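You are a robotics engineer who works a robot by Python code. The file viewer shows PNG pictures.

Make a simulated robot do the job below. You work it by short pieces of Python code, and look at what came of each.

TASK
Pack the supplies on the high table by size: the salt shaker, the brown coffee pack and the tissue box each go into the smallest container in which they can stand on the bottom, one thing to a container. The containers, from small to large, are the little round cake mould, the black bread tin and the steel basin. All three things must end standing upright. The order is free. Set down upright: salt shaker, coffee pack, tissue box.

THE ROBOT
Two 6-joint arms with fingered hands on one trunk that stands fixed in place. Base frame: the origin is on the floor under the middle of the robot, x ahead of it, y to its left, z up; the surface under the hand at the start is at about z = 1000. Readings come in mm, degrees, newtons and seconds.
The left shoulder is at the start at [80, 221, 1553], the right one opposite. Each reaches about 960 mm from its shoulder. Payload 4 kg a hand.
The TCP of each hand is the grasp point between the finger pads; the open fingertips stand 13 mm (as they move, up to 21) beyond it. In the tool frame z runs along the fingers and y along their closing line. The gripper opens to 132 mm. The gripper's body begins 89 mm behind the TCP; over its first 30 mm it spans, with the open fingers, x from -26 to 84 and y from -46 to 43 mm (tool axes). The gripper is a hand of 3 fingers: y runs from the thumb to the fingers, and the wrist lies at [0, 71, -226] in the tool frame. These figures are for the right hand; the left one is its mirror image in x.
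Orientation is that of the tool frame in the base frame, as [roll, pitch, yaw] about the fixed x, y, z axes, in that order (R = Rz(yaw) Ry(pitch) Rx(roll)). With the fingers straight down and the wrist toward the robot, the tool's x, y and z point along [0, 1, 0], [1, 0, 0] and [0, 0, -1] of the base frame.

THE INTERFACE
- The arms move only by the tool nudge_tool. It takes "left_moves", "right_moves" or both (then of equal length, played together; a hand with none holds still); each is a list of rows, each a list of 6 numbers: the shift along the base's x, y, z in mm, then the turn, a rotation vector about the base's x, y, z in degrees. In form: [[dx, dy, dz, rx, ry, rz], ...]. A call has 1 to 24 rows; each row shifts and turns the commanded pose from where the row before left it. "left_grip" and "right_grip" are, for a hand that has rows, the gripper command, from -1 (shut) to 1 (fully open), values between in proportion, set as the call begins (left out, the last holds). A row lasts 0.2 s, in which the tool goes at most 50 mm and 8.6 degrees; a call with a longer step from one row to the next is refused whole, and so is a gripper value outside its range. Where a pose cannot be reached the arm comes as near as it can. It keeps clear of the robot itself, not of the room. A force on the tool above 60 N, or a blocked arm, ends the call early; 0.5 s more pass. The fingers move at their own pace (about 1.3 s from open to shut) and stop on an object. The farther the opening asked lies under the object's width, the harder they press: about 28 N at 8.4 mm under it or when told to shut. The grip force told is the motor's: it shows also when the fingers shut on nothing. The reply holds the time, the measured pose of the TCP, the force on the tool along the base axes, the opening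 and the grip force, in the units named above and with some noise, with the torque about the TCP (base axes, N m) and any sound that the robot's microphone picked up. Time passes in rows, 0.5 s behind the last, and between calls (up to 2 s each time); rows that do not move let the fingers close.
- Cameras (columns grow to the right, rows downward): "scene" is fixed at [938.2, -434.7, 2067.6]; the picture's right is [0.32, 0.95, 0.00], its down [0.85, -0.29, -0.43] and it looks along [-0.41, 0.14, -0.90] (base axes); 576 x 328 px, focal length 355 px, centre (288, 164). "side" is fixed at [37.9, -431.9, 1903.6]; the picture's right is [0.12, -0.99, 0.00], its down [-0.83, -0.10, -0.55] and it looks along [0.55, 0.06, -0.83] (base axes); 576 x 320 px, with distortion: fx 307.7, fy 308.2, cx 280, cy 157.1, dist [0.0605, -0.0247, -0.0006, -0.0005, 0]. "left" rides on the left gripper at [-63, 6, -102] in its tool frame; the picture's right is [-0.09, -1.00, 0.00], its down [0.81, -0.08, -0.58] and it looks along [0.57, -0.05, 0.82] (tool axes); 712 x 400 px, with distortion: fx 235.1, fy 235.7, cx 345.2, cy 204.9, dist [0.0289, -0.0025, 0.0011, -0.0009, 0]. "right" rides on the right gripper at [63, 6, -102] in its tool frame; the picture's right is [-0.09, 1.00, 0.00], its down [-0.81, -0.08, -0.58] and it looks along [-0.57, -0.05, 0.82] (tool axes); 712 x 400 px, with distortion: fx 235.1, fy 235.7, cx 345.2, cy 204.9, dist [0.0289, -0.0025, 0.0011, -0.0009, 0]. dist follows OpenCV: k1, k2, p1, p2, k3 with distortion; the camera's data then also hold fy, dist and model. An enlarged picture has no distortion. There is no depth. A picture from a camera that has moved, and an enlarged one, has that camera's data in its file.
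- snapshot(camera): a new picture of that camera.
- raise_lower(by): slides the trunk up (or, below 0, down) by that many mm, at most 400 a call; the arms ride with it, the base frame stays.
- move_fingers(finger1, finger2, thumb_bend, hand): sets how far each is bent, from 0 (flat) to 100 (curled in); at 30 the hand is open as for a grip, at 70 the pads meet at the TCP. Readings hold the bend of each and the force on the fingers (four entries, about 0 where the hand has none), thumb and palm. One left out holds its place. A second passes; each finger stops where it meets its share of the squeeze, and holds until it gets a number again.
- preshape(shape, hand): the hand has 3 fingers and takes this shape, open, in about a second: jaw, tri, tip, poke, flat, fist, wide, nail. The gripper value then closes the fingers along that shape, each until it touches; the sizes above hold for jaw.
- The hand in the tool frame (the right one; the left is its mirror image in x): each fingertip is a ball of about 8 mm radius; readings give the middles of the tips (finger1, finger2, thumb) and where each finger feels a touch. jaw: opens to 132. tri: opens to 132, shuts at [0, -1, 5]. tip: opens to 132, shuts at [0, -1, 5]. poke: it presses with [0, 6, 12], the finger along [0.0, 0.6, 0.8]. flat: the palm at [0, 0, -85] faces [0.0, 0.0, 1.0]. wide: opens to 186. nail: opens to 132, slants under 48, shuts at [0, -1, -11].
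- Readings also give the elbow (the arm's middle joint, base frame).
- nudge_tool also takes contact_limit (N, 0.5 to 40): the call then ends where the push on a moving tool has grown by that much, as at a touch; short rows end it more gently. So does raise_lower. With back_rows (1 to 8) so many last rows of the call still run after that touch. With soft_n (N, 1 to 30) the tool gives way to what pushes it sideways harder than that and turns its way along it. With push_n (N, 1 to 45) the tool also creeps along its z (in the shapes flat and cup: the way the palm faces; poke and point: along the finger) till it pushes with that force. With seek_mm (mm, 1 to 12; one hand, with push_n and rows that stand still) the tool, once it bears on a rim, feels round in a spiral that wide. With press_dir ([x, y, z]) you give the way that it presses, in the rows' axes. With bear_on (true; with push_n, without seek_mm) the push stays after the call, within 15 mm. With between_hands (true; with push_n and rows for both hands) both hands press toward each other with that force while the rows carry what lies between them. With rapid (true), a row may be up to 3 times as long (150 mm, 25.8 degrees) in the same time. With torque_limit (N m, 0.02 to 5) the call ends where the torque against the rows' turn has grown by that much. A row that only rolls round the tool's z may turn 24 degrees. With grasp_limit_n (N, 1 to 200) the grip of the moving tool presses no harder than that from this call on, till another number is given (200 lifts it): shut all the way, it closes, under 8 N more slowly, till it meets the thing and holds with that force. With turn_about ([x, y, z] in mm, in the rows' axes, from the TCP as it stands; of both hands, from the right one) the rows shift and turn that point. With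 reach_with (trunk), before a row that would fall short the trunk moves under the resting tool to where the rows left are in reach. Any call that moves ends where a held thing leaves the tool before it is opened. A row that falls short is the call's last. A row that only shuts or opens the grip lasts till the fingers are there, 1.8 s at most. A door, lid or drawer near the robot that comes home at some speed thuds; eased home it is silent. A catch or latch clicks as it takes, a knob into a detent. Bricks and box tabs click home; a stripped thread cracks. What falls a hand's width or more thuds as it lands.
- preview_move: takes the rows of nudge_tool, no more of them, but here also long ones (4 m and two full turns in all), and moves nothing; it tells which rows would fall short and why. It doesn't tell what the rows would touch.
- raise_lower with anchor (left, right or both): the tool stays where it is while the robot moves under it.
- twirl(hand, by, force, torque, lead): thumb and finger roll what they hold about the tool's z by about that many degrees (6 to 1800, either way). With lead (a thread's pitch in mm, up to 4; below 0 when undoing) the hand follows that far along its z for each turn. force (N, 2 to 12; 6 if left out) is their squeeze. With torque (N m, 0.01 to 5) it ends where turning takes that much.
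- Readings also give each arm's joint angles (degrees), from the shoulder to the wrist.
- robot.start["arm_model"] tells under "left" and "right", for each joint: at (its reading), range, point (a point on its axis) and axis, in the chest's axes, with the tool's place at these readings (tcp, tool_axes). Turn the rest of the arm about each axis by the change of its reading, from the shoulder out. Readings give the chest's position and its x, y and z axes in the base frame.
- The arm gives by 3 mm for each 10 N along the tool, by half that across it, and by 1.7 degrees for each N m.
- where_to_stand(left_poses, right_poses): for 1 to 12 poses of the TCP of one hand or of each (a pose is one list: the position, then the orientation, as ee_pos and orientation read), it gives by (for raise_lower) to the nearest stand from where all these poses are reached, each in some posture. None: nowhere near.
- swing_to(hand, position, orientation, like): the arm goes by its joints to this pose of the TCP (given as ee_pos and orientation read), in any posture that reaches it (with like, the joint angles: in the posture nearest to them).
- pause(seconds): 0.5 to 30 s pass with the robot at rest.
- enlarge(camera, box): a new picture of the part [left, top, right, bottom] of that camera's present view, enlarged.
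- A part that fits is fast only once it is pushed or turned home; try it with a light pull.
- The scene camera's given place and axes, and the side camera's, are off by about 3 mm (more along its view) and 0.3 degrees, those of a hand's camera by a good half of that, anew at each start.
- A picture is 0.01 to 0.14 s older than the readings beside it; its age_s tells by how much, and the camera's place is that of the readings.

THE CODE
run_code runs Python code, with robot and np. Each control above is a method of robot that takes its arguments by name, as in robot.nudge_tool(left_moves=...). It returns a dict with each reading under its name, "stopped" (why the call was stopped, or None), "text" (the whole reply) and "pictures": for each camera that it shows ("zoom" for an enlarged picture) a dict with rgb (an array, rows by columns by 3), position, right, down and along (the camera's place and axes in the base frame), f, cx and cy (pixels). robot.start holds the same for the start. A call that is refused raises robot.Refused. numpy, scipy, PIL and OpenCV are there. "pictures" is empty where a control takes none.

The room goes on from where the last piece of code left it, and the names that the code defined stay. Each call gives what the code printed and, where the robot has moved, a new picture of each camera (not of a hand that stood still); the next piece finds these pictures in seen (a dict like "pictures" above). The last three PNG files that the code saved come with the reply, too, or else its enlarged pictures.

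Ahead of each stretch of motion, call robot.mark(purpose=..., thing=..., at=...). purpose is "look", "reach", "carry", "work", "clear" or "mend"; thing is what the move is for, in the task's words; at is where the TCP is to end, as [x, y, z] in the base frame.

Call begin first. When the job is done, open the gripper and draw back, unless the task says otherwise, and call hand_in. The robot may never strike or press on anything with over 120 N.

Request:
begin()

```text
The code runs in /workdir/runs/start0.
time_s: 0.0
left_ee_pos: [729.4, 221.7, 1084.9]
left_orientation: [151.4, 0.0, 89.9]
left_force: [0.1, 0.1, 0.1]
left_ft_torque: [0.0, 0.01, -0.01]
left_grip_width: 131.7
left_grasp_force: 0.1
left_shape: jaw
left_bend: [30.0, 30.0, 30.0]
left_finger forces: [0.0, 0.0, 0.0, 0.1, 0.0, 0.1]
left_fingertips: [[-12.1, 73.9, 5.3], [11.8, 73.9, 5.6], [0.3, -74.5, 4.2]]
left_joint angles: [0.0, 37.1, 0.0, 66.3, 0.0, -114.6, -0.1]
left_elbow: [337.7, 221.4, 1275.1]
right_ee_pos: [708.4, -58.9, 1086.2]
right_orientation: [152.2, -6.8, 91.7]
right_force: [-0.4, 0.4, 0.5]
right_ft_torque: [0.03, -0.03, 0.03]
right_grip_width: 132.3
right_grasp_force: 0.1
right_shape: jaw
right_bend: [30.0, 30.0, 30.0]
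right_finger forces: [0.0, 0.0, 0.0, 0.0, 0.0, 0.0]
right_fingertips: [[11.5, 73.9, 5.7], [-12.4, 74.2, 5.2], [-0.5, -75.0, 4.0]]
right_joint angles: [-12.7, 36.8, 0.0, 66.8, 9.6, -113.9, 13.4]
right_elbow: [328.3, -167.0, 1277.2]
trunk travel left (down, up): [-806.0, 34.0]
chest position: [5.7, 1.3, 1553.9]
chest axes: [[1.0, 0.0, -0.0036], [0.0, 1.0, -0.0003], [0.0036, 0.0003, 1.0]]
at 0 s; pictures: scene, right, left, side
```

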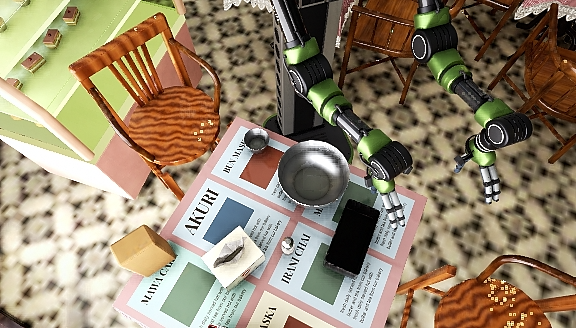

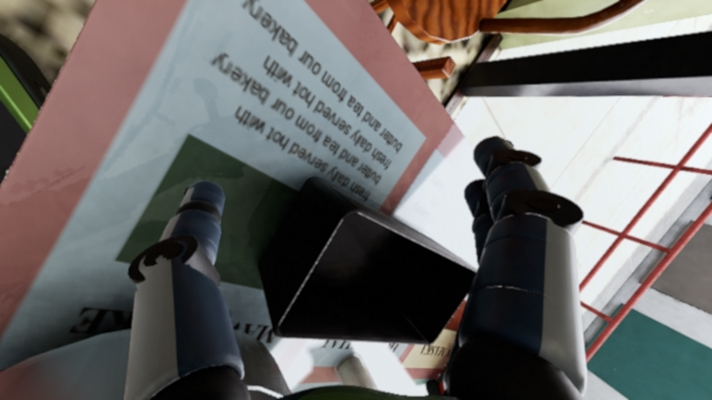

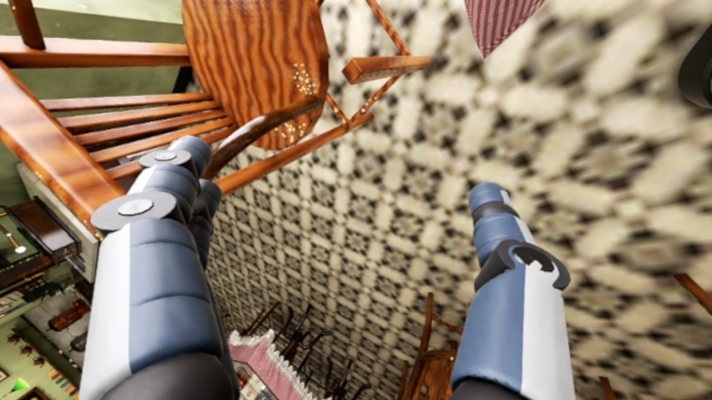

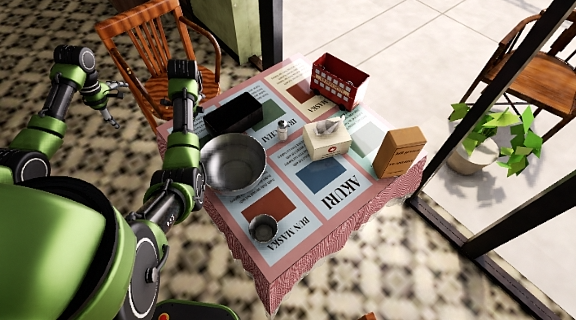

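```python
import numpy as np, cv2, json
from PIL import Image
print(robot.start.keys())
for k,v in robot.start['pictures'].items():
    print(k,{a:(b if a!='rgb' else b.shape) for a,b in v.items()})
print(robot.start['arm_model'])
Z={}
def zoom(name,cam,box):
    r=robot.enlarge(camera=cam,box=box)
    p=r['pictures']['zoom']; Z[name]=p
    Image.fromarray(p['rgb']).save(name+'.png')
    print(name,{a:(b if a!='rgb' else b.shape) for a,b in p.items()})
    return p
zoom('scA','scene',[100,100,440,328])
zoom('sdA','side',[170,30,440,270])
```

```text
dict_keys(['stopped', 'text', 'time_s', 'left_ee_pos', 'left_orientation', 'left_force', 'left_ft_torque', 'left_grip_width', 'left_grasp_force', 'left_shape', 'left_bend', 'left_finger forces', 'left_fingertips', 'left_joint angles', 'left_elbow', 'right_ee_pos', 'right_orientation', 'right_force', 'right_ft_torque', 'right_grip_width', 'right_grasp_force', 'right_shape', 'right_bend', 'right_finger forces', 'right_fingertips', 'right_joint angles', 'right_elbow', 'trunk travel left (down, up)', 'chest position', 'chest axes', 'pictures', 'arm_model'])
scene {'position': array([ 938.2, -434.7, 2067.6]), 'right': array([0.3221, 0.9467, 0.    ]), 'down': array([ 0.8526, -0.2901, -0.4347]), 'along': array([-0.4115,  0.14  , -0.9006]), 'f': 354.6, 'cx': 288.0, 'cy': 164.0, 'age_s': 0.084, 'rgb': (328, 576, 3)}
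right {'position': array([ 665. ,   -9.6, 1185.4]), 'right': array([ 0.8847, -0.1205,  0.4503]), 'down': array([-0.3093, -0.8745,  0.3737]), 'along': array([ 0.3488, -0.4699, -0.811 ]), 'f': 235.1, 'cx': 345.2, 'cy': 204.9, 'fy': 235.7, 'dist': array([ 0.0289, -0.0025,  0.0011, -0.0009,  0.    ]), 'model': 'radial', 'age_s': 0.026, 'rgb': (400, 712, 3)}
left {'position': array([ 682.7,  158. , 1179.6]), 'right': array([-0.8739, -0.0929, -0.4771]), 'down': array([-0.3422,  0.8147,  0.4682]), 'along': array([ 0.3452,  0.5724, -0.7438]), 'f': 235.1, 'cx': 345.2, 'cy': 204.9, 'fy': 235.7, 'dist': array([ 0.0289, -0.0025,  0.0011, -0.0009,  0.    ]), 'model': 'radial', 'age_s': 0.037, 'rgb': (400, 712, 3)}
side {'position': array([  37.9, -431.9, 1903.6]), 'right': array([ 0.1172, -0.9931,  0.    ]), 'down': array([-0.8291, -0.0979, -0.5504]), 'along': array([ 0.5466,  0.0645, -0.8349]), 'f': 307.7, 'cx': 280.0, 'cy': 157.1, 'fy': 308.2, 'dist': array([ 0.0605, -0.0247, -0.0006, -0.0005,  0.    ]), 'model': 'radial', 'age_s': 0.095, 'rgb': (320, 576, 3)}
{'left': {'at': [0.0, 37.09, 0.0, 66.31, -0.03, -114.6, -0.06], 'range': [[-107.0, 107.0], [-66.0, 124.0], [0.0, 0.0], [2.0, 147.0], [-164.0, 164.0], [-115.0, 115.0], [-172.0, 172.0]], 'point': [[74.0, 220.3, 104.1], [74.3, 220.3, 0.5], [142.5, 220.4, -89.0], [331.8, 220.4, -274.8], [447.1, 220.4, -285.9], [673.1, 220.4, -231.2], [659.8, 220.4, -299.9]], 'axis': [[-0.0036, -0.0003, 1.0], [-0.0001, -1.0, -0.0003], [0.0, 0.0, 0.0], [-0.0001, -1.0, -0.0003], [-0.9719, 0.0001, -0.2353], [0.0, -1.0, -0.0008], [0.1907, -0.0007, 0.9817]], 'slides': [False, False, False, False, False, False, False], 'tcp': [720.7, 220.5, -462.8], 'tool_axes': [[0.001, 1.0, 0.0006], [0.8746, -0.0011, 0.4849], [0.4849, 0.0, -0.8746]]}, 'right': {'at':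 [-12.72, 36.79, 0.0, 66.8, 9.63, -113.87, 13.39], 'range': [[-107.0, 107.0], [-66.0, 124.0], [0.0, 0.0], [2.0, 147.0], [-164.0, 164.0], [-115.0, 115.0], [-172.0, 172.0]], 'point': [[74.0, -221.4, 104.0], [74.3, -221.3, 0.3], [140.4, -206.5, -89.5], [324.0, -165.1, -276.3], [436.5, -139.7, -287.1], [656.9, -90.0, -231.7], [642.3, -82.3, -299.7]], 'axis': [[0.0036, 0.0003, -1.0], [0.2202, -0.9755, 0.0005], [0.0, 0.0, 0.0], [0.2202, -0.9755, 0.0005], [0.9473, 0.214, 0.2383], [0.256, -0.953, -0.162], [-0.2073, 0.1096, -0.9721]], 'slides': [False, False, False, False, False, False, False], 'tcp': [700.4, -61.1, -462.2], 'tool_axes': [[-0.0304, 0.9925, 0.1184], [0.8823, -0.029, 0.4698], [0.4697, 0.1188, -0.8748]]}}
scA {'position': array([ 938.2, -434.7, 2067.6]), 'right': array([0.3221, 0.9467, 0.    ]), 'down': array([ 0.8526, -0.2901, -0.4347]), 'along': array([-0.4115,  0.14  , -0.9006]), 'f': 510.2, 'cx': 313.9, 'cy': 92.1, 'age_s': 0.084, 'rgb': (328, 576, 3)}
sdA {'position': array([  37.9, -431.9, 1903.6]), 'right': array([ 0.1172, -0.9931,  0.    ]), 'down': array([-0.8291, -0.0979, -0.5504]), 'along': array([ 0.5466,  0.0645, -0.8349]), 'f': 414.5, 'cx': 255.1, 'cy': 169.1, 'age_s': 0.095, 'rgb': (320, 576, 3)}
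at 0 s; pictures: scA.png, sdA.png
```

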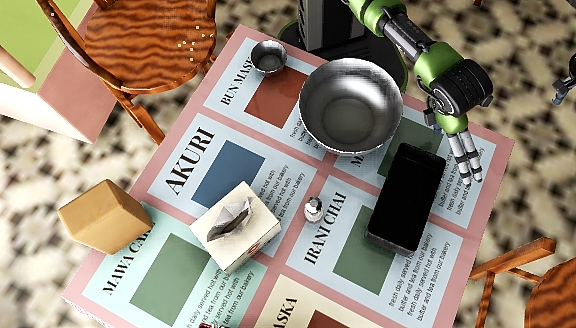

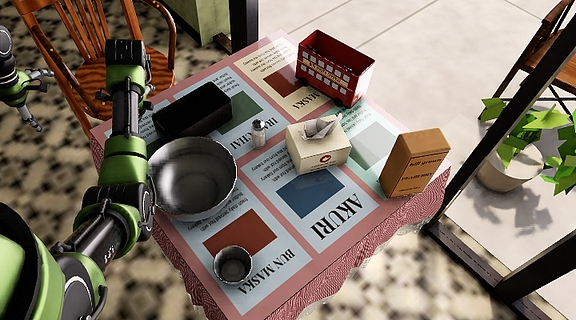

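```python
zoom('sc_cof','scene',[95,215,195,285])
zoom('sd_cof','side',[350,120,450,185])
```

```text
sc_cof {'position': array([ 938.2, -434.7, 2067.6]), 'right': array([0.3221, 0.9467, 0.    ]), 'down': array([ 0.8526, -0.2901, -0.4347]), 'along': array([-0.4115,  0.14  , -0.9006]), 'f': 1661.7, 'cx': 958.1, 'cy': -239.0, 'age_s': 0.084, 'rgb': (328, 576, 3)}
sd_cof {'position': array([  37.9, -431.9, 1903.6]), 'right': array([ 0.1172, -0.9931,  0.    ]), 'down': array([-0.8291, -0.0979, -0.5504]), 'along': array([ 0.5466,  0.0645, -0.8349]), 'f': 1522.6, 'cx': -299.2, 'cy': 182.5, 'age_s': 0.095, 'rgb': (320, 576, 3)}
at 0 s; pictures: sc_cof.png, sd_cof.png
```

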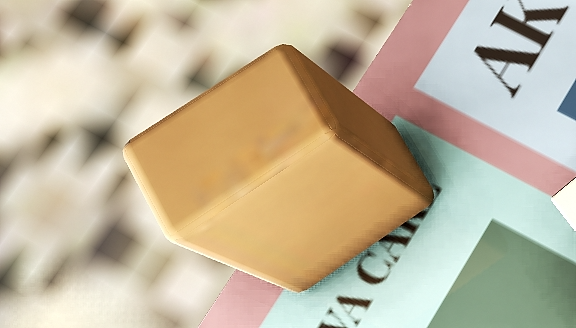

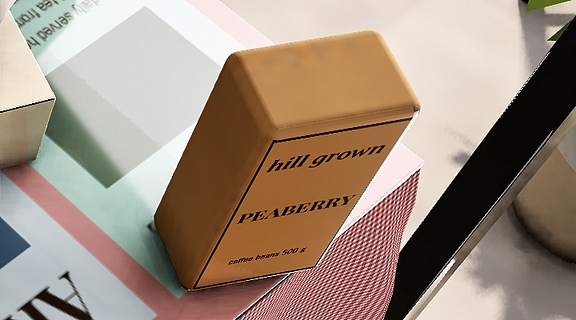

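```python
zoom('sc_tis','scene',[190,220,310,295])
zoom('sd_tis','side',[265,108,365,168])
```

```text
sc_tis {'position': array([ 938.2, -434.7, 2067.6]), 'right': array([0.3221, 0.9467, 0.    ]), 'down': array([ 0.8526, -0.2901, -0.4347]), 'along': array([-0.4115,  0.14  , -0.9006]), 'f': 1550.9, 'cx': 454.2, 'cy': -244.9, 'age_s': 0.084, 'rgb': (328, 576, 3)}
sd_tis {'position': array([  37.9, -431.9, 1903.6]), 'right': array([ 0.1172, -0.9931,  0.    ]), 'down': array([-0.8291, -0.0979, -0.5504]), 'along': array([ 0.5466,  0.0645, -0.8349]), 'f': 1648.4, 'cx': 101.3, 'cy': 261.8, 'age_s': 0.095, 'rgb': (320, 576, 3)}
at 0 s; pictures: sc_tis.png, sd_tis.png
```

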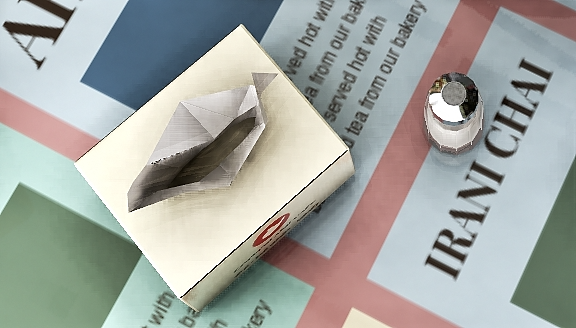

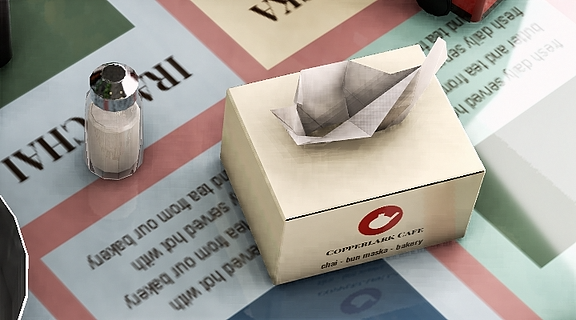

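```python
zoom('sc_tin','scene',[280,192,430,282])
zoom('sd_tin','side',[180,85,290,147])
```

```text
sc_tin {'position': array([ 938.2, -434.7, 2067.6]), 'right': array([0.3221, 0.9467, 0.    ]), 'down': array([ 0.8526, -0.2901, -0.4347]), 'along': array([-0.4115,  0.14  , -0.9006]), 'f': 1292.5, 'cx': 43.8, 'cy': -102.0, 'age_s': 0.084, 'rgb': (328, 576, 3)}
sd_tin {'position': array([  37.9, -431.9, 1903.6]), 'right': array([ 0.1172, -0.9931,  0.    ]), 'down': array([-0.8291, -0.0979, -0.5504]), 'along': array([ 0.5466,  0.0645, -0.8349]), 'f': 1596.5, 'cx': 519.5, 'cy': 372.0, 'age_s': 0.095, 'rgb': (320, 576, 3)}
at 0 s; pictures: sc_tin.png, sd_tin.png
```

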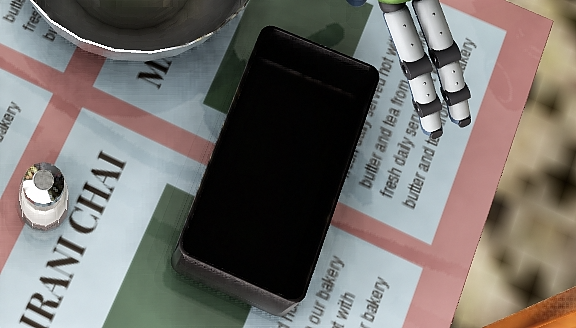

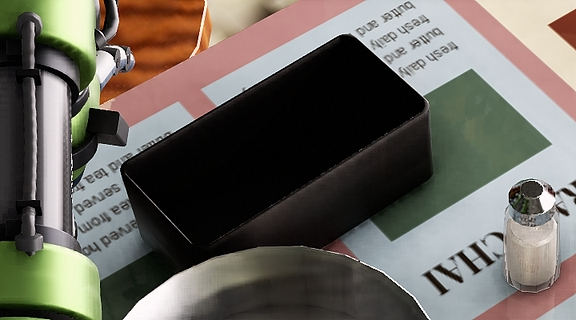

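```python
zoom('sc_bas','scene',[225,120,375,212])
zoom('sd_bas','side',[170,127,300,202])
zoom('sd_mou','side',[215,200,311,254])
```

```text
sc_bas {'position': array([ 938.2, -434.7, 2067.6]), 'right': array([0.3221, 0.9467, 0.    ]), 'down': array([ 0.8526, -0.2901, -0.4347]), 'along': array([-0.4115,  0.14  , -0.9006]), 'f': 1264.4, 'cx': 245.2, 'cy': 156.9, 'age_s': 0.084, 'rgb': (328, 576, 3)}
sd_bas {'position': array([  37.9, -431.9, 1903.6]), 'right': array([ 0.1172, -0.9931,  0.    ]), 'down': array([-0.8291, -0.0979, -0.5504]), 'along': array([ 0.5466,  0.0645, -0.8349]), 'f': 1316.6, 'cx': 478.7, 'cy': 128.4, 'age_s': 0.095, 'rgb': (320, 576, 3)}
sd_mou {'position': array([  37.9, -431.9, 1903.6]), 'right': array([ 0.1172, -0.9931,  0.    ]), 'down': array([-0.8291, -0.0979, -0.5504]), 'along': array([ 0.5466,  0.0645, -0.8349]), 'f': 1837.6, 'cx': 388.7, 'cy': -254.8, 'age_s': 0.095, 'rgb': (320, 576, 3)}
at 0 s; pictures: sc_bas.png, sd_bas.png, sd_mou.png
```

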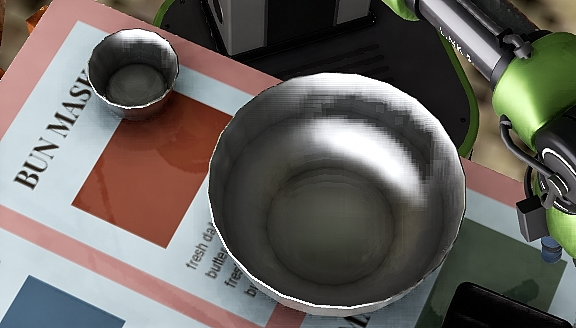

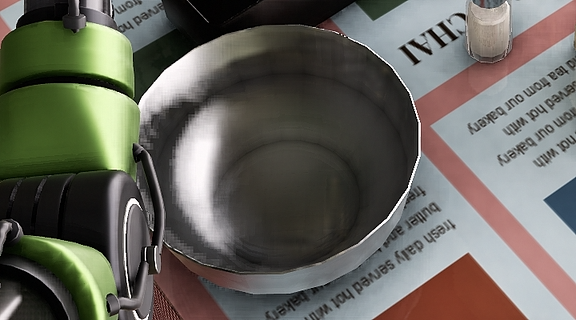

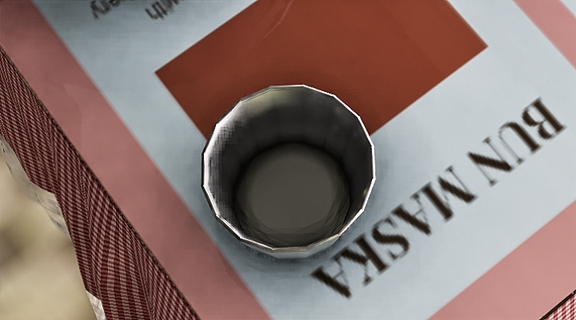

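```python
def ray(p,u,v):
    if 'dist' in p:
        K=np.array([[p['f'],0,p['cx']],[0,p['fy'],p['cy']],[0,0,1.]])
        x,y=cv2.undistortPoints(np.array([[[u,v]]],float),K,np.array(p['dist']))[0,0]
    else:
        x=(u-p['cx'])/p['f']; y=(v-p['cy'])/p['f']
    d=np.array(p['along'])+x*np.array(p['right'])+y*np.array(p['down'])
    return np.array(p['position'],float), d/np.linalg.norm(d)
def P_(p): return Z[p] if isinstance(p,str) else p
def tri(*obs):
    A=np.zeros((3,3));b=np.zeros(3);rs=[]
    for p,u,v in obs:
        o,d=ray(P_(p),u,v); M=np.eye(3)-np.outer(d,d);A+=M;b+=M@o;rs.append((o,M))
    X=np.linalg.solve(A,b)
    return X.round(1), [round(float(np.linalg.norm(M@(X-o))),1) for o,M in rs]
def onz(p,u,v,z):
    o,d=ray(P_(p),u,v); return (o+d*(z-o[2])/d[2]).round(1)
def proj(p,X):
    p=P_(p);X=np.atleast_2d(np.array(X,float))-p['position']
    c=np.stack([X@p['right'],X@p['down'],X@p['along']],1)
    if 'dist' in p:
        K=np.array([[p['f'],0,p['cx']],[0,p['fy'],p['cy']],[0,0,1.]])
        return cv2.projectPoints(c,np.zeros(3),np.zeros(3),K,np.array(p['dist']))[0][:,0]
    return np.stack([p['cx']+p['f']*c[:,0]/c[:,2],p['cy']+p['f']*c[:,1]/c[:,2]],1)
print('table',tri(('sc_bas',72,205),('sd_mou',487,46)),tri(('sc_bas',233,117),('sd_mou',156,70)))
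print('green', tri(('sc_tin',166,184),('sd_tin',391,241)))
print('green2', tri(('sc_cof',493,219),('sd_cof',107,187)))
print('tissue top')
for a,b in [((241,24),(286,219)),((349,149),(229,88)),((181,298),(421,44)),((75,162),(485,170))]:
    print(tri(('sc_tis',*a),('sd_tis',*b)))
print('salt top',tri(('sc_tis',454,93),('sd_tis',114,73)))
print('coffee top')
for a,b in [((284,45),(267,137)),((332,131),(232,55)),((173,237),(377,31)),((124,150),(419,107))]:
    print(tri(('sc_cof',*a),('sd_cof',*b)))
print('coffee bottom',tri(('sc_cof',435,200),('sd_cof',153,218)))
print('tin top')
for a,b in [((265,24),(197,250)),((381,68),(119,167)),((302,303),(347,32)),((178,251),(431,103))]:
    print(tri(('sc_tin',*a),('sd_tin',*b)))
```

```text
table (array([ 445.5, -436. ,  999.8]), [0.5, 0.5]) (array([ 409.2, -266.1, 1005.1]), [0.9, 0.9])
green (array([ 731.8, -257.2,  998.1]), [0.1, 0.1])
green2 (array([ 659.3, -648.9, 1000.3]), [0.2, 0.2])
tissue top
(array([ 624.9, -476.2, 1074.8]), [0.4, 0.4])
(array([ 725. , -433.4, 1073.5]), [0.8, 0.8])
(array([ 777.7, -556.7, 1072.9]), [0.7, 0.7])
(array([ 677.3, -598.4, 1074.3]), [0.3, 0.3])
salt top (array([ 716.2, -359.7, 1088.8]), [0.4, 0.4])
coffee top
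(array([ 579.1, -699.2, 1183.7]), [1.7, 1.7])
(array([ 635.3, -682. , 1186.5]), [1.2, 1.2])
(array([ 663.8, -769.5, 1186.9]), [0.6, 0.6])
(array([ 609.8, -788. , 1185.7]), [1.2, 1.2])
coffee bottom (array([ 636.2, -680.4, 1001.3]), [0.7, 0.7])
tin top
(array([ 650.6, -146.8, 1075.1]), [0.2, 0.2])
(array([ 715.2,  -75.4, 1074.3]), [2.3, 2.3])
(array([ 861.5, -207.3, 1072. ]), [1.3, 1.3])
(array([ 796.8, -279.9, 1075.1]), [0.1, 0.1])
at 0 s; pictures: none, as the robot has not moved
```

```python
from scipy.optimize import least_squares
def fitcirc(obs,x0):
    def res(x):
        out=[]
        for p,pts in obs:
            for u,v in pts:
                o,d=ray(P_(p),u,v);X=o+d*(x[2]-o[2])/d[2]
                out.append(np.hypot(X[0]-x[0],X[1]-x[1])-x[3])
        return out
    r=least_squares(res,x0);return r.x.round(1),np.round(r.fun,1)
print('basin rim',fitcirc([('sc_bas',[(209,185),(222,135),(262,92),(325,73),(385,83),(440,122),(465,185),(456,238),(421,282),(360,307),(300,303),(240,268),(215,225)]),('sd_bas',[(150,92),(200,45),(270,25),(340,34),(395,72),(420,125),(409,192),(360,243),(290,270),(210,268),(170,250)])],[520,-270,1080,100]))
print('basin floor',fitcirc([('sc_bas',[(268,222),(330,167),(394,222),(330,282),(283,183),(378,185)]),('sd_bas',[(222,195),(290,141),(360,195),(245,155),(340,160)])],[520,-270,1005,50]))
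print('mould rim',fitcirc([('sc_bas',[(88,68),(103,38),(135,28),(168,40),(179,68),(166,97),(133,108),(101,97)]),('sd_mou',[(203,165),(235,104),(290,85),(345,102),(375,160),(355,220),(290,250),(228,228)])],[400,-400,1050,40]))
print('mould floor',fitcirc([('sc_bas',[(106,88),(135,63),(163,85)]),('sd_mou',[(238,190),(293,143),(350,188),(293,237)])],[400,-400,1005,30]))
zoom('sc_salt','scene',[262,228,314,260])
zoom('sd_salt','side',[258,114,310,146])
zoom('sd_bus','side',[290,45,400,117])
```

```text
basin rim (array([ 541.6, -218.5, 1088.6,  109.4]), array([-1.7, -0.9,  0.7,  0.9,  1. ,  1.8,  0.7,  0.4,  0.3, -0. ,  0.2,
        0.7, -1. , -4. , -0.2, -0. ,  0.3, -0. ,  0.9,  1.9, -0.1, -1.7,
       -0.3,  0.2]))
basin floor (array([ 540.1, -219. , 1003.6,   57. ]), array([-1.8, -0.2,  2.7, -0.3,  0.5,  3.4, -5.8,  0.3,  1.8, -0.1, -0.5]))
mould rim (array([ 350.8, -345.2, 1046.3,   42.4]), array([-1. ,  0.9,  0.6,  1.4,  0.6,  2. ,  0. , -0.8, -1.6, -1.1, -0.8,
        0.4,  0.4,  0.6, -0.5, -1.1]))
mould floor (array([ 351.6, -346.8, 1011. ,   26.6]), array([ 0.4,  0.1,  0.9,  1.3, -2.2,  1.8, -2.1]))
sc_salt {'position': array([ 938.2, -434.7, 2067.6]), 'right': array([0.3221, 0.9467, 0.    ]), 'down': array([ 0.8526, -0.2901, -0.4347]), 'along': array([-0.4115,  0.14  , -0.9006]), 'f': 3635.0, 'cx': 288.0, 'cy': -656.0, 'age_s': 0.084, 'rgb': (328, 576, 3)}
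sd_salt {'position': array([  37.9, -431.9, 1903.6]), 'right': array([ 0.1172, -0.9931,  0.    ]), 'down': array([-0.8291, -0.0979, -0.5504]), 'along': array([ 0.5466,  0.0645, -0.8349]), 'f': 3087.6, 'cx': 248.1, 'cy': 431.2, 'age_s': 0.095, 'rgb': (320, 576, 3)}
sd_bus {'position': array([  37.9, -431.9, 1903.6]), 'right': array([ 0.1172, -0.9931,  0.    ]), 'down': array([-0.8291, -0.0979, -0.5504]), 'along': array([ 0.5466,  0.0645, -0.8349]), 'f': 1379.3, 'cx': -1.1, 'cy': 497.7, 'age_s': 0.095, 'rgb': (320, 576, 3)}
at 0 s; pictures: sc_salt.png, sd_salt.png, sd_bus.png
```

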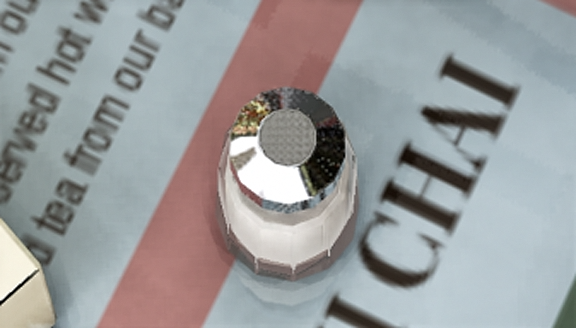

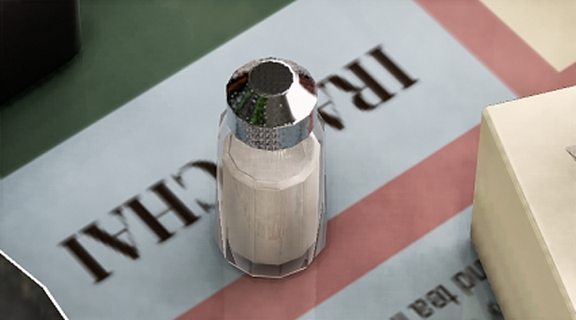

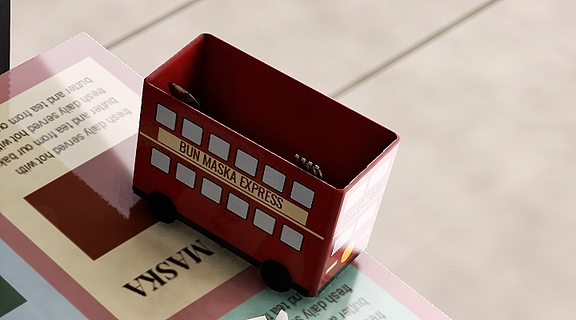

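```python
def up(name,s=2,gamma=1.0):
    im=Z[name]['rgb'].astype(float)/255
    im=(im**gamma*255).astype(np.uint8)
    im=cv2.resize(im,None,fx=s,fy=s,interpolation=cv2.INTER_CUBIC)
    Image.fromarray(im).save(name+'_up.png')
    return im
zoom('sc_bas2','scene',[255,135,375,212])
zoom('sd_bas2','side',[175,128,295,200])
def circ(c,r,z,n=90):
    t=np.linspace(0,2*np.pi,n);return np.stack([c[0]+r*np.cos(t),c[1]+r*np.sin(t),z+0*t],1)
def draw(name,curves,s=2,gamma=1.0,out=None):
    p=P_(name)
    im=p['rgb'].astype(float)/255
    im=(im**gamma*255).astype(np.uint8)
    im=np.ascontiguousarray(cv2.resize(im,None,fx=s,fy=s,interpolation=cv2.INTER_CUBIC))
    cols=[(255,0,0),(0,255,0),(0,120,255),(255,255,0),(255,0,255),(0,255,255)]
    for i,c in enumerate(curves):
        uv=(proj(p,c)+0.5)*s-0.5
        cv2.polylines(im,[np.round(uv*8).astype(np.int32)],False,cols[i%6],1,cv2.LINE_AA,3)
    Image.fromarray(im).save(out or (name+'_d.png'))
import os
for n in ['sc_bas2','sd_bas2']:
    os.remove(n+'.png')
    up(n,2,0.6)
```

```text
sc_bas2 {'position': array([ 938.2, -434.7, 2067.6]), 'right': array([0.3221, 0.9467, 0.    ]), 'down': array([ 0.8526, -0.2901, -0.4347]), 'along': array([-0.4115,  0.14  , -0.9006]), 'f': 1510.7, 'cx': 173.0, 'cy': 123.5, 'age_s': 0.084, 'rgb': (328, 576, 3)}
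sd_bas2 {'position': array([  37.9, -431.9, 1903.6]), 'right': array([ 0.1172, -0.9931,  0.    ]), 'down': array([-0.8291, -0.0979, -0.5504]), 'along': array([ 0.5466,  0.0645, -0.8349]), 'f': 1369.9, 'cx': 486.6, 'cy': 129.3, 'age_s': 0.095, 'rgb': (320, 576, 3)}
at 0 s; pictures: sc_bas2_up.png, sd_bas2_up.png
```

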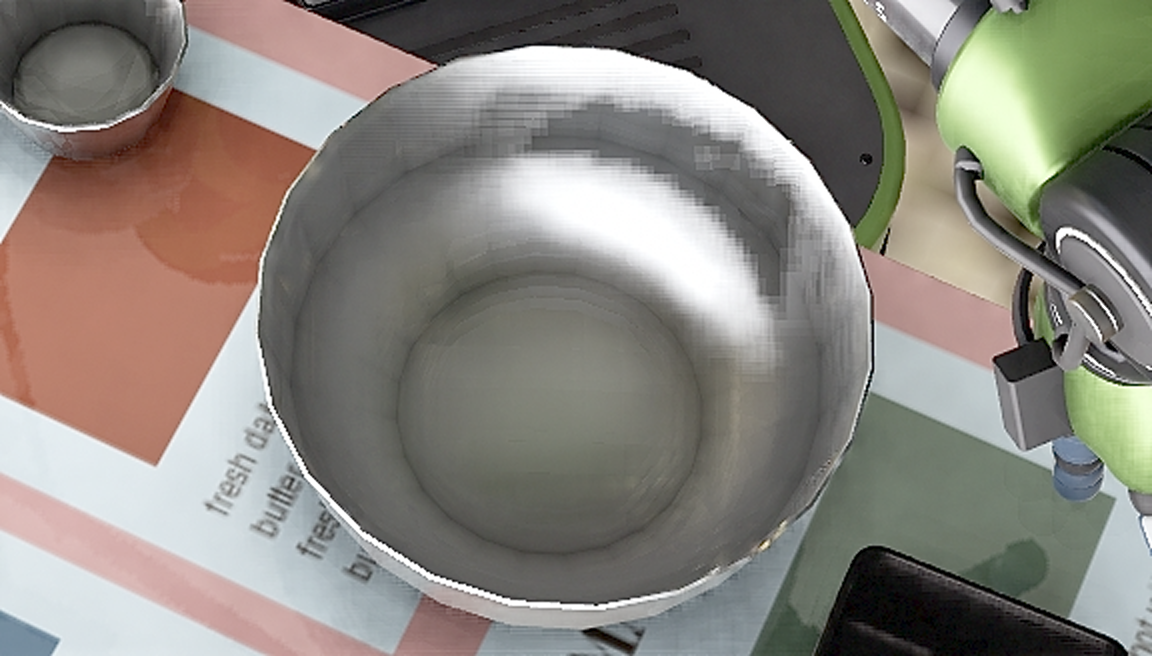

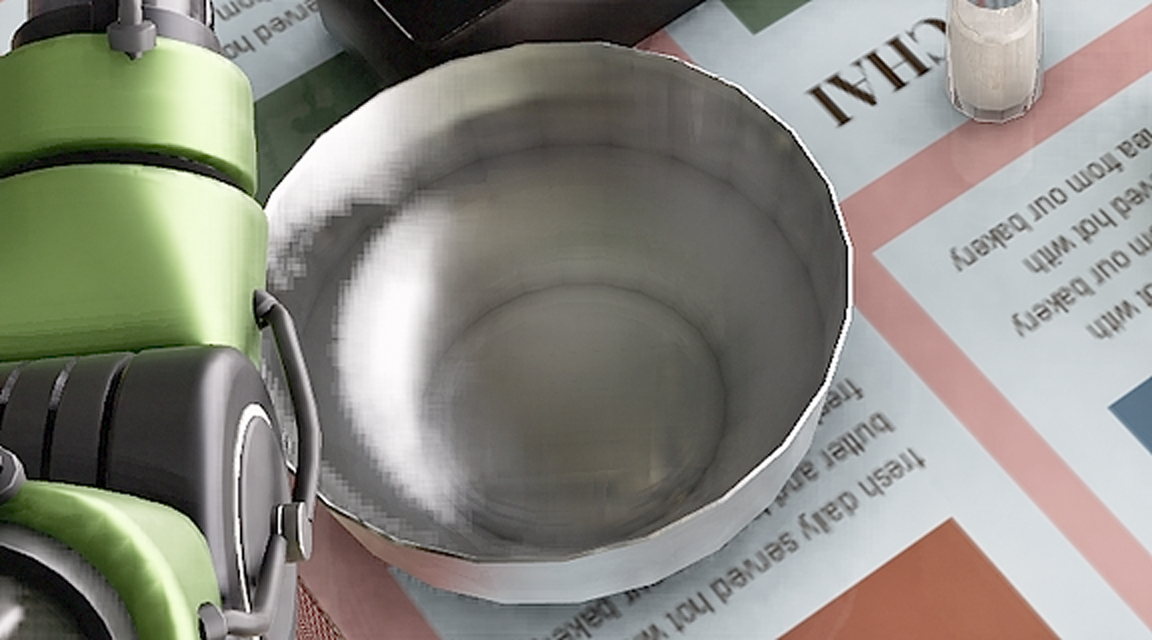

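```python
h=lambda L:[(u/2,v/2) for u,v in L]
print('ring2',fitcirc([('sc_bas2',h([(292,340),(345,222),(450,150),(720,170),(820,340),(818,400)])),('sd_bas2',h([(400,190),(540,148),(690,165),(800,240),(820,310),(315,325)]))],[540,-220,1040,95]))
print('floor',fitcirc([('sc_bas2',h([(398,405),(440,312),(550,272),(660,312),(702,410),(660,510),(555,552),(440,505)])),('sd_bas2',h([(440,350),(500,298),(580,283),(670,305),(724,395),(700,475)]))],[540,-220,1005,57]))
print('rim',fitcirc([('sc_bas2',h([(260,300),(292,190),(345,122),(440,65),(560,46),(670,66),(770,122),(845,220),(873,320),(856,430),(800,520),(700,580),(570,607),(430,575),(320,485),(270,400)])),('sd_bas2',h([(270,205),(340,120),(440,65),(570,42),(690,63),(790,130),(850,245),(835,370),(780,455),(690,520),(590,555),(480,560),(380,533)]))],[540,-220,1090,108]))
print('salt top',tri(('sc_salt',287.5,137),('sd_salt',271,76)))
print('salt cap',fitcirc([('sc_salt',[(229,148),(288,88),(346,148),(288,203)]),('sd_salt',[(226,90),(272,57),(317,92),(272,126)])],[716,-360,1078,16]))
print('salt base',fitcirc([('sc_salt',[(240,262),(290,283),(335,262)]),('sd_salt',[(218,248),(245,274),(278,278),(305,270),(326,246)])],[716,-360,1000,20]))
for nm in ['bus']:
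    for uv in [(145,80),(205,33),(400,137),(343,190)]:
        print([onz('sd_bus',*uv,z) for z in (1100,1120)])
    for uv in [(133,190),(315,297),(360,253)]:
        print(onz('sd_bus',*uv,1010))
print('tissue tip',tri(('sc_tis',128,211),('sd_tis',441,38)),tri(('sc_tis',278,74),('sd_tis',271,110)))
```

```text
ring2 (array([ 540.4, -218.4, 1042.5,   98.3]), array([-1.1, -1.3, -1.3,  6.3,  1.6, -0.3,  1.9, -2.3, -0.9,  3.7,  0.1,
       -6.4]))
floor (array([ 541.4, -217.7, 1002.9,   58.2]), array([-0.4, -0.6, -0.8,  1.4, -0.2, -0.5, -0.2, -0.4, -0.2,  0.7, -1.1,
        0.8,  0.9,  0.6]))
rim (array([ 541.4, -218.4, 1089.3,  109.3]), array([-1.5, -0.7,  0.3,  0.7,  0.4,  0.6,  1.2,  0.5,  1. ,  1.1,  1.7,
       -0.7, -0.2, -0.4, -1.7, -0.6, -2.9, -1. , -0.7, -0.1,  0.7,  0.4,
        1.1,  1.3,  1.5,  0.4, -0.1, -0.8, -1.5]))
salt top (array([ 716.5, -359.6, 1089.1]), [0.1, 0.1])
salt cap (array([ 716.7, -359.7, 1080.8,   15.7]), array([ 0.1,  0.1,  0.5, -0. , -0.2, -0.3,  0.2, -0.3]))
salt base (array([ 716.7, -360.1,  999.6,   20.5]), array([-0.7,  0.3,  0.1, -0.1,  0.1, -0.2,  0.2,  0.5]))
[array([1012.1, -445.2, 1100. ]), array([ 987.9, -444.9, 1120. ])]
[array([1081.5, -494.9, 1100. ]), array([1055.5, -493.3, 1120. ])]
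[array([ 965.4, -663. , 1100. ]), array([ 942.3, -657.2, 1120. ])]
[array([ 896.4, -614. , 1100. ]), array([ 875.1, -609.5, 1120. ])]
[ 970.2 -444.7 1010. ]
[ 859.6 -608.1 1010. ]
[ 915.9 -647.8 1010. ]
tissue tip (array([ 730.6, -563.2, 1133.3]), [2.7, 2.7]) (array([ 675.9, -460.8, 1115.7]), [0.1, 0.1])
at 0 s; pictures: none, as the robot has not moved
```

```python
from scipy.spatial.transform import Rotation as Rot, Slerp
from scipy.interpolate import CubicSpline, PchipInterpolator
SALT=np.array([716.6,-359.8]); MOULD=np.array([351.0,-345.6]); BASIN=np.array([541.3,-218.2])
draw('sd_salt',[circ(SALT,20.5,1000),circ(SALT,18.5,1052),circ(SALT,15.7,1066.5),circ(SALT,15.7,1081)])
def boxc(c,ang,l,w,z0,z1):
    a=np.radians(ang);e1=np.array([np.cos(a),np.sin(a)]);e2=np.array([-e1[1],e1[0]])
    q=[np.array(c)+s*l/2*e1+t*w/2*e2 for s,t in [(1,1),(1,-1),(-1,-1),(-1,1),(1,1)]]
    return [np.array([[*x,z0] for x in q]),np.array([[*x,z1] for x in q])]
COF=np.array([622.0,-734.8])
draw('sd_cof',boxc(COF,-72.5,98,63,1000,1186)); draw('sc_cof',boxc(COF,-72.5,98,63,1000,1186))
AM=robot.start['arm_model']['right']
def fk(q,chest=np.array([5.7,1.3,1553.9])):
    R=np.eye(3);t=np.zeros(3);pts=[]
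    for i in range(7):
        a=np.array(AM['axis'][i]);p=np.array(AM['point'][i])
        pts.append(R@p+t+chest)
        if np.linalg.norm(a)<0.5: continue
        Ri=Rot.from_rotvec(a/np.linalg.norm(a)*np.radians(q[i]-AM['at'][i])).as_matrix()
        t=t+R@(p-Ri@p);R=R@Ri
    return R@np.array(AM['tcp'])+t+chest,R@np.array(AM['tool_axes']).T,pts
def ik(p,R,q0,dz=0):
    idx=[0,1,3,4,5,6];lo=np.array(AM['range'])[idx,0];hi=np.array(AM['range'])[idx,1]
    ch=np.array([5.7,1.3,1553.9+dz])
    def f(x):
        q=np.zeros(7);q[idx]=x;pp,RR,_=fk(q,ch)
        return np.r_[pp-p,np.degrees(Rot.from_matrix(RR@R.T).as_rotvec())*4]
    r=least_squares(f,np.clip(np.array(q0)[idx],lo+.01,hi-.01),bounds=(lo,hi));q=np.zeros(7);q[idx]=r.x
    return q.round(1),round(float(np.linalg.norm(r.fun)),1)
def Rg(thumb,lean=0,tilt=0):
    # thumb: heading of -y; lean: turn about tool y; tilt: turn about tool x
    a=np.radians(thumb);y=-np.array([np.cos(a),np.sin(a),0]);z=np.array([0,0,-1.]);x=np.cross(y,z)
    return np.stack([x,y,z],1)@Rot.from_euler('y',lean,degrees=True).as_matrix()@Rot.from_euler('x',tilt,degrees=True).as_matrix()
q0=robot.start['right_joint angles']
print(fk(q0)[:2])
qs=[0,40,0,60,-30,-80,-100]
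for nm,p,R in [('salt',[*SALT,1075],Rg(70)),('salt',[*SALT,1075],Rg(50)),('salt hi',[*SALT,1180],Rg(70)),('mould',[*MOULD,1078],Rg(35)),('mould',[*MOULD,1180],Rg(35)),('mould',[*MOULD,1180],Rg(50)),
  ('tis',[701,-516,1050],Rg(23.2)),('tis hi',[701,-516,1170],Rg(23.2)),('basin',[*BASIN,1080],Rg(50)),('basin hi',[*BASIN,1180],Rg(50)),
  ('cof',[*COF,1145],Rg(17.5)),('cof l',[*COF,1145],Rg(17.5,20)),('cof l hi',[*COF,1250],Rg(17.5,20)),('tin',[756,-177.5,1150],Rg(47.8,20)),('tin hi',[756,-177.5,1260],Rg(47.8,20))]:
    for s in (1,-1):
        q,e=ik(np.array(p),R,[0,40,0,60,30*s,-80,100*s])
        print(nm,s,q,e,R[:,2].round(2))
```

```text
(array([ 706.14696167,  -60.16285545, 1091.77606931]), array([[-0.02981752,  0.8823946 ,  0.46955967],
       [ 0.99259081, -0.02919876,  0.11798946],
       [ 0.11778528,  0.46960998, -0.87498501]]))
salt 1 [ 18.6  47.6   0.   43.5  39.9 -90.2  91.9] 0.0 [ 0.  0. -1.]
salt -1 [  18.6   47.6    0.    43.6 -140.1   90.2  -88.1] 0.0 [ 0.  0. -1.]
salt 1 [ 18.2  41.6   0.   54.7  37.1 -81.3 111.1] 0.0 [ 0.  0. -1.]
salt -1 [   0.9   58.2    0.     2.   -43.3  -18.5 -172. ] 218.8 [ 0.  0. -1.]
salt hi 1 [  18.6   49.     0.    58.4   41.1 -102.6  102.5] 0.0 [ 0.  0. -1.]
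salt hi -1 [  18.6   49.     0.    58.5 -138.9  102.6  -77.4] 0.0 [ 0.  0. -1.]
mould 1 [  38.1  -13.8    0.   130.9   38.6 -100.7  120. ] 0.0 [ 0.  0. -1.]
mould -1 [ -19.1  -45.7    0.   139.6  -30.1  -47.  -172. ] 174.4 [ 0.  0. -1.]
mould 1 [  37.9   -4.9    0.   142.    42.7 -115.   133.7] 4.3 [ 0.  0. -1.]
mould -1 [ -21.2  -45.5    0.   147.   -32.9  -51.5 -172. ] 192.2 [ 0.  0. -1.]
mould 1 [  37.5   -7.     0.   140.9   46.4 -115.   122.1] 30.5 [ 0.  0. -1.]
mould -1 [ -33.   -56.5    0.   147.   -40.   -42.8 -172. ] 217.3 [ 0.  0. -1.]
tis 1 [ 30.3  47.8   0.   39.1  34.6 -65.1 117.7] 0.0 [ 0.  0. -1.]
tis -1 [  16.4   59.8    0.     2.   -34.6  -18.9 -172. ] 165.7 [ 0.  0. -1.]
tis hi 1 [ 30.2  48.1   0.   58.6  31.3 -81.7 129. ] 0.0 [ 0.  0. -1.]
tis hi -1 [  18.3   42.3    0.    66.    -8.4  -65.9 -172. ] 211.9 [ 0.  0. -1.]
basin 1 [  7.2   8.6   0.  107.2  32.7 -91.4 130.9] 0.0 [ 0.  0. -1.]
basin -1 [ -19.9   -8.3    0.   115.6  -20.9  -56.3 -172. ] 198.5 [ 0.  0. -1.]
basin hi 1 [   7.2   15.8    0.   116.1   33.9 -104.8  139.8] 0.0 [ 0.  0. -1.]
basin hi -1 [   4.1   21.6    0.   120.    31.4 -111.7 -172. ] 195.9 [ 0.  0. -1.]
cof 1 [ 48.4  69.4   0.   12.1  39.3 -66.2 102.5] 13.1 [ 0.  0. -1.]
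cof -1 [  33.8   65.7    0.     2.   -41.6  -17.3 -172. ] 213.0 [ 0.  0. -1.]
cof l 1 [ 45.7  47.6   0.   53.   29.4 -67.7 106.2] 0.0 [ 0.1  -0.33 -0.94]
cof l -1 [  35.9   62.2    0.     2.   -59.3   -3.9 -172. ] 160.9 [ 0.1  -0.33 -0.94]
cof l hi 1 [ 45.7  52.    0.   62.4  27.4 -79.9 113.1] 0.0 [ 0.1  -0.33 -0.94]
cof l hi -1 [  32.1   71.9    0.     2.   -52.5  -22.5 -172. ] 197.1 [ 0.1  -0.33 -0.94]
tin 1 [ -4.2  34.1   0.   78.3  15.5 -71.3 129.6] 0.0 [ 0.25 -0.23 -0.94]
tin -1 [ -17.8   34.8    0.    60.   -40.9  -43.5 -172. ] 170.6 [ 0.25 -0.23 -0.94]
tin hi 1 [ -4.2  41.1   0.   85.4  14.7 -85.  133.4] 0.0 [ 0.25 -0.23 -0.94]
tin hi -1 [ -17.7   39.     0.    74.1  -33.2  -60.3 -172. ] 200.1 [ 0.25 -0.23 -0.94]
at 0 s; pictures: sd_salt_d.png, sd_cof_d.png, sc_cof_d.png
```

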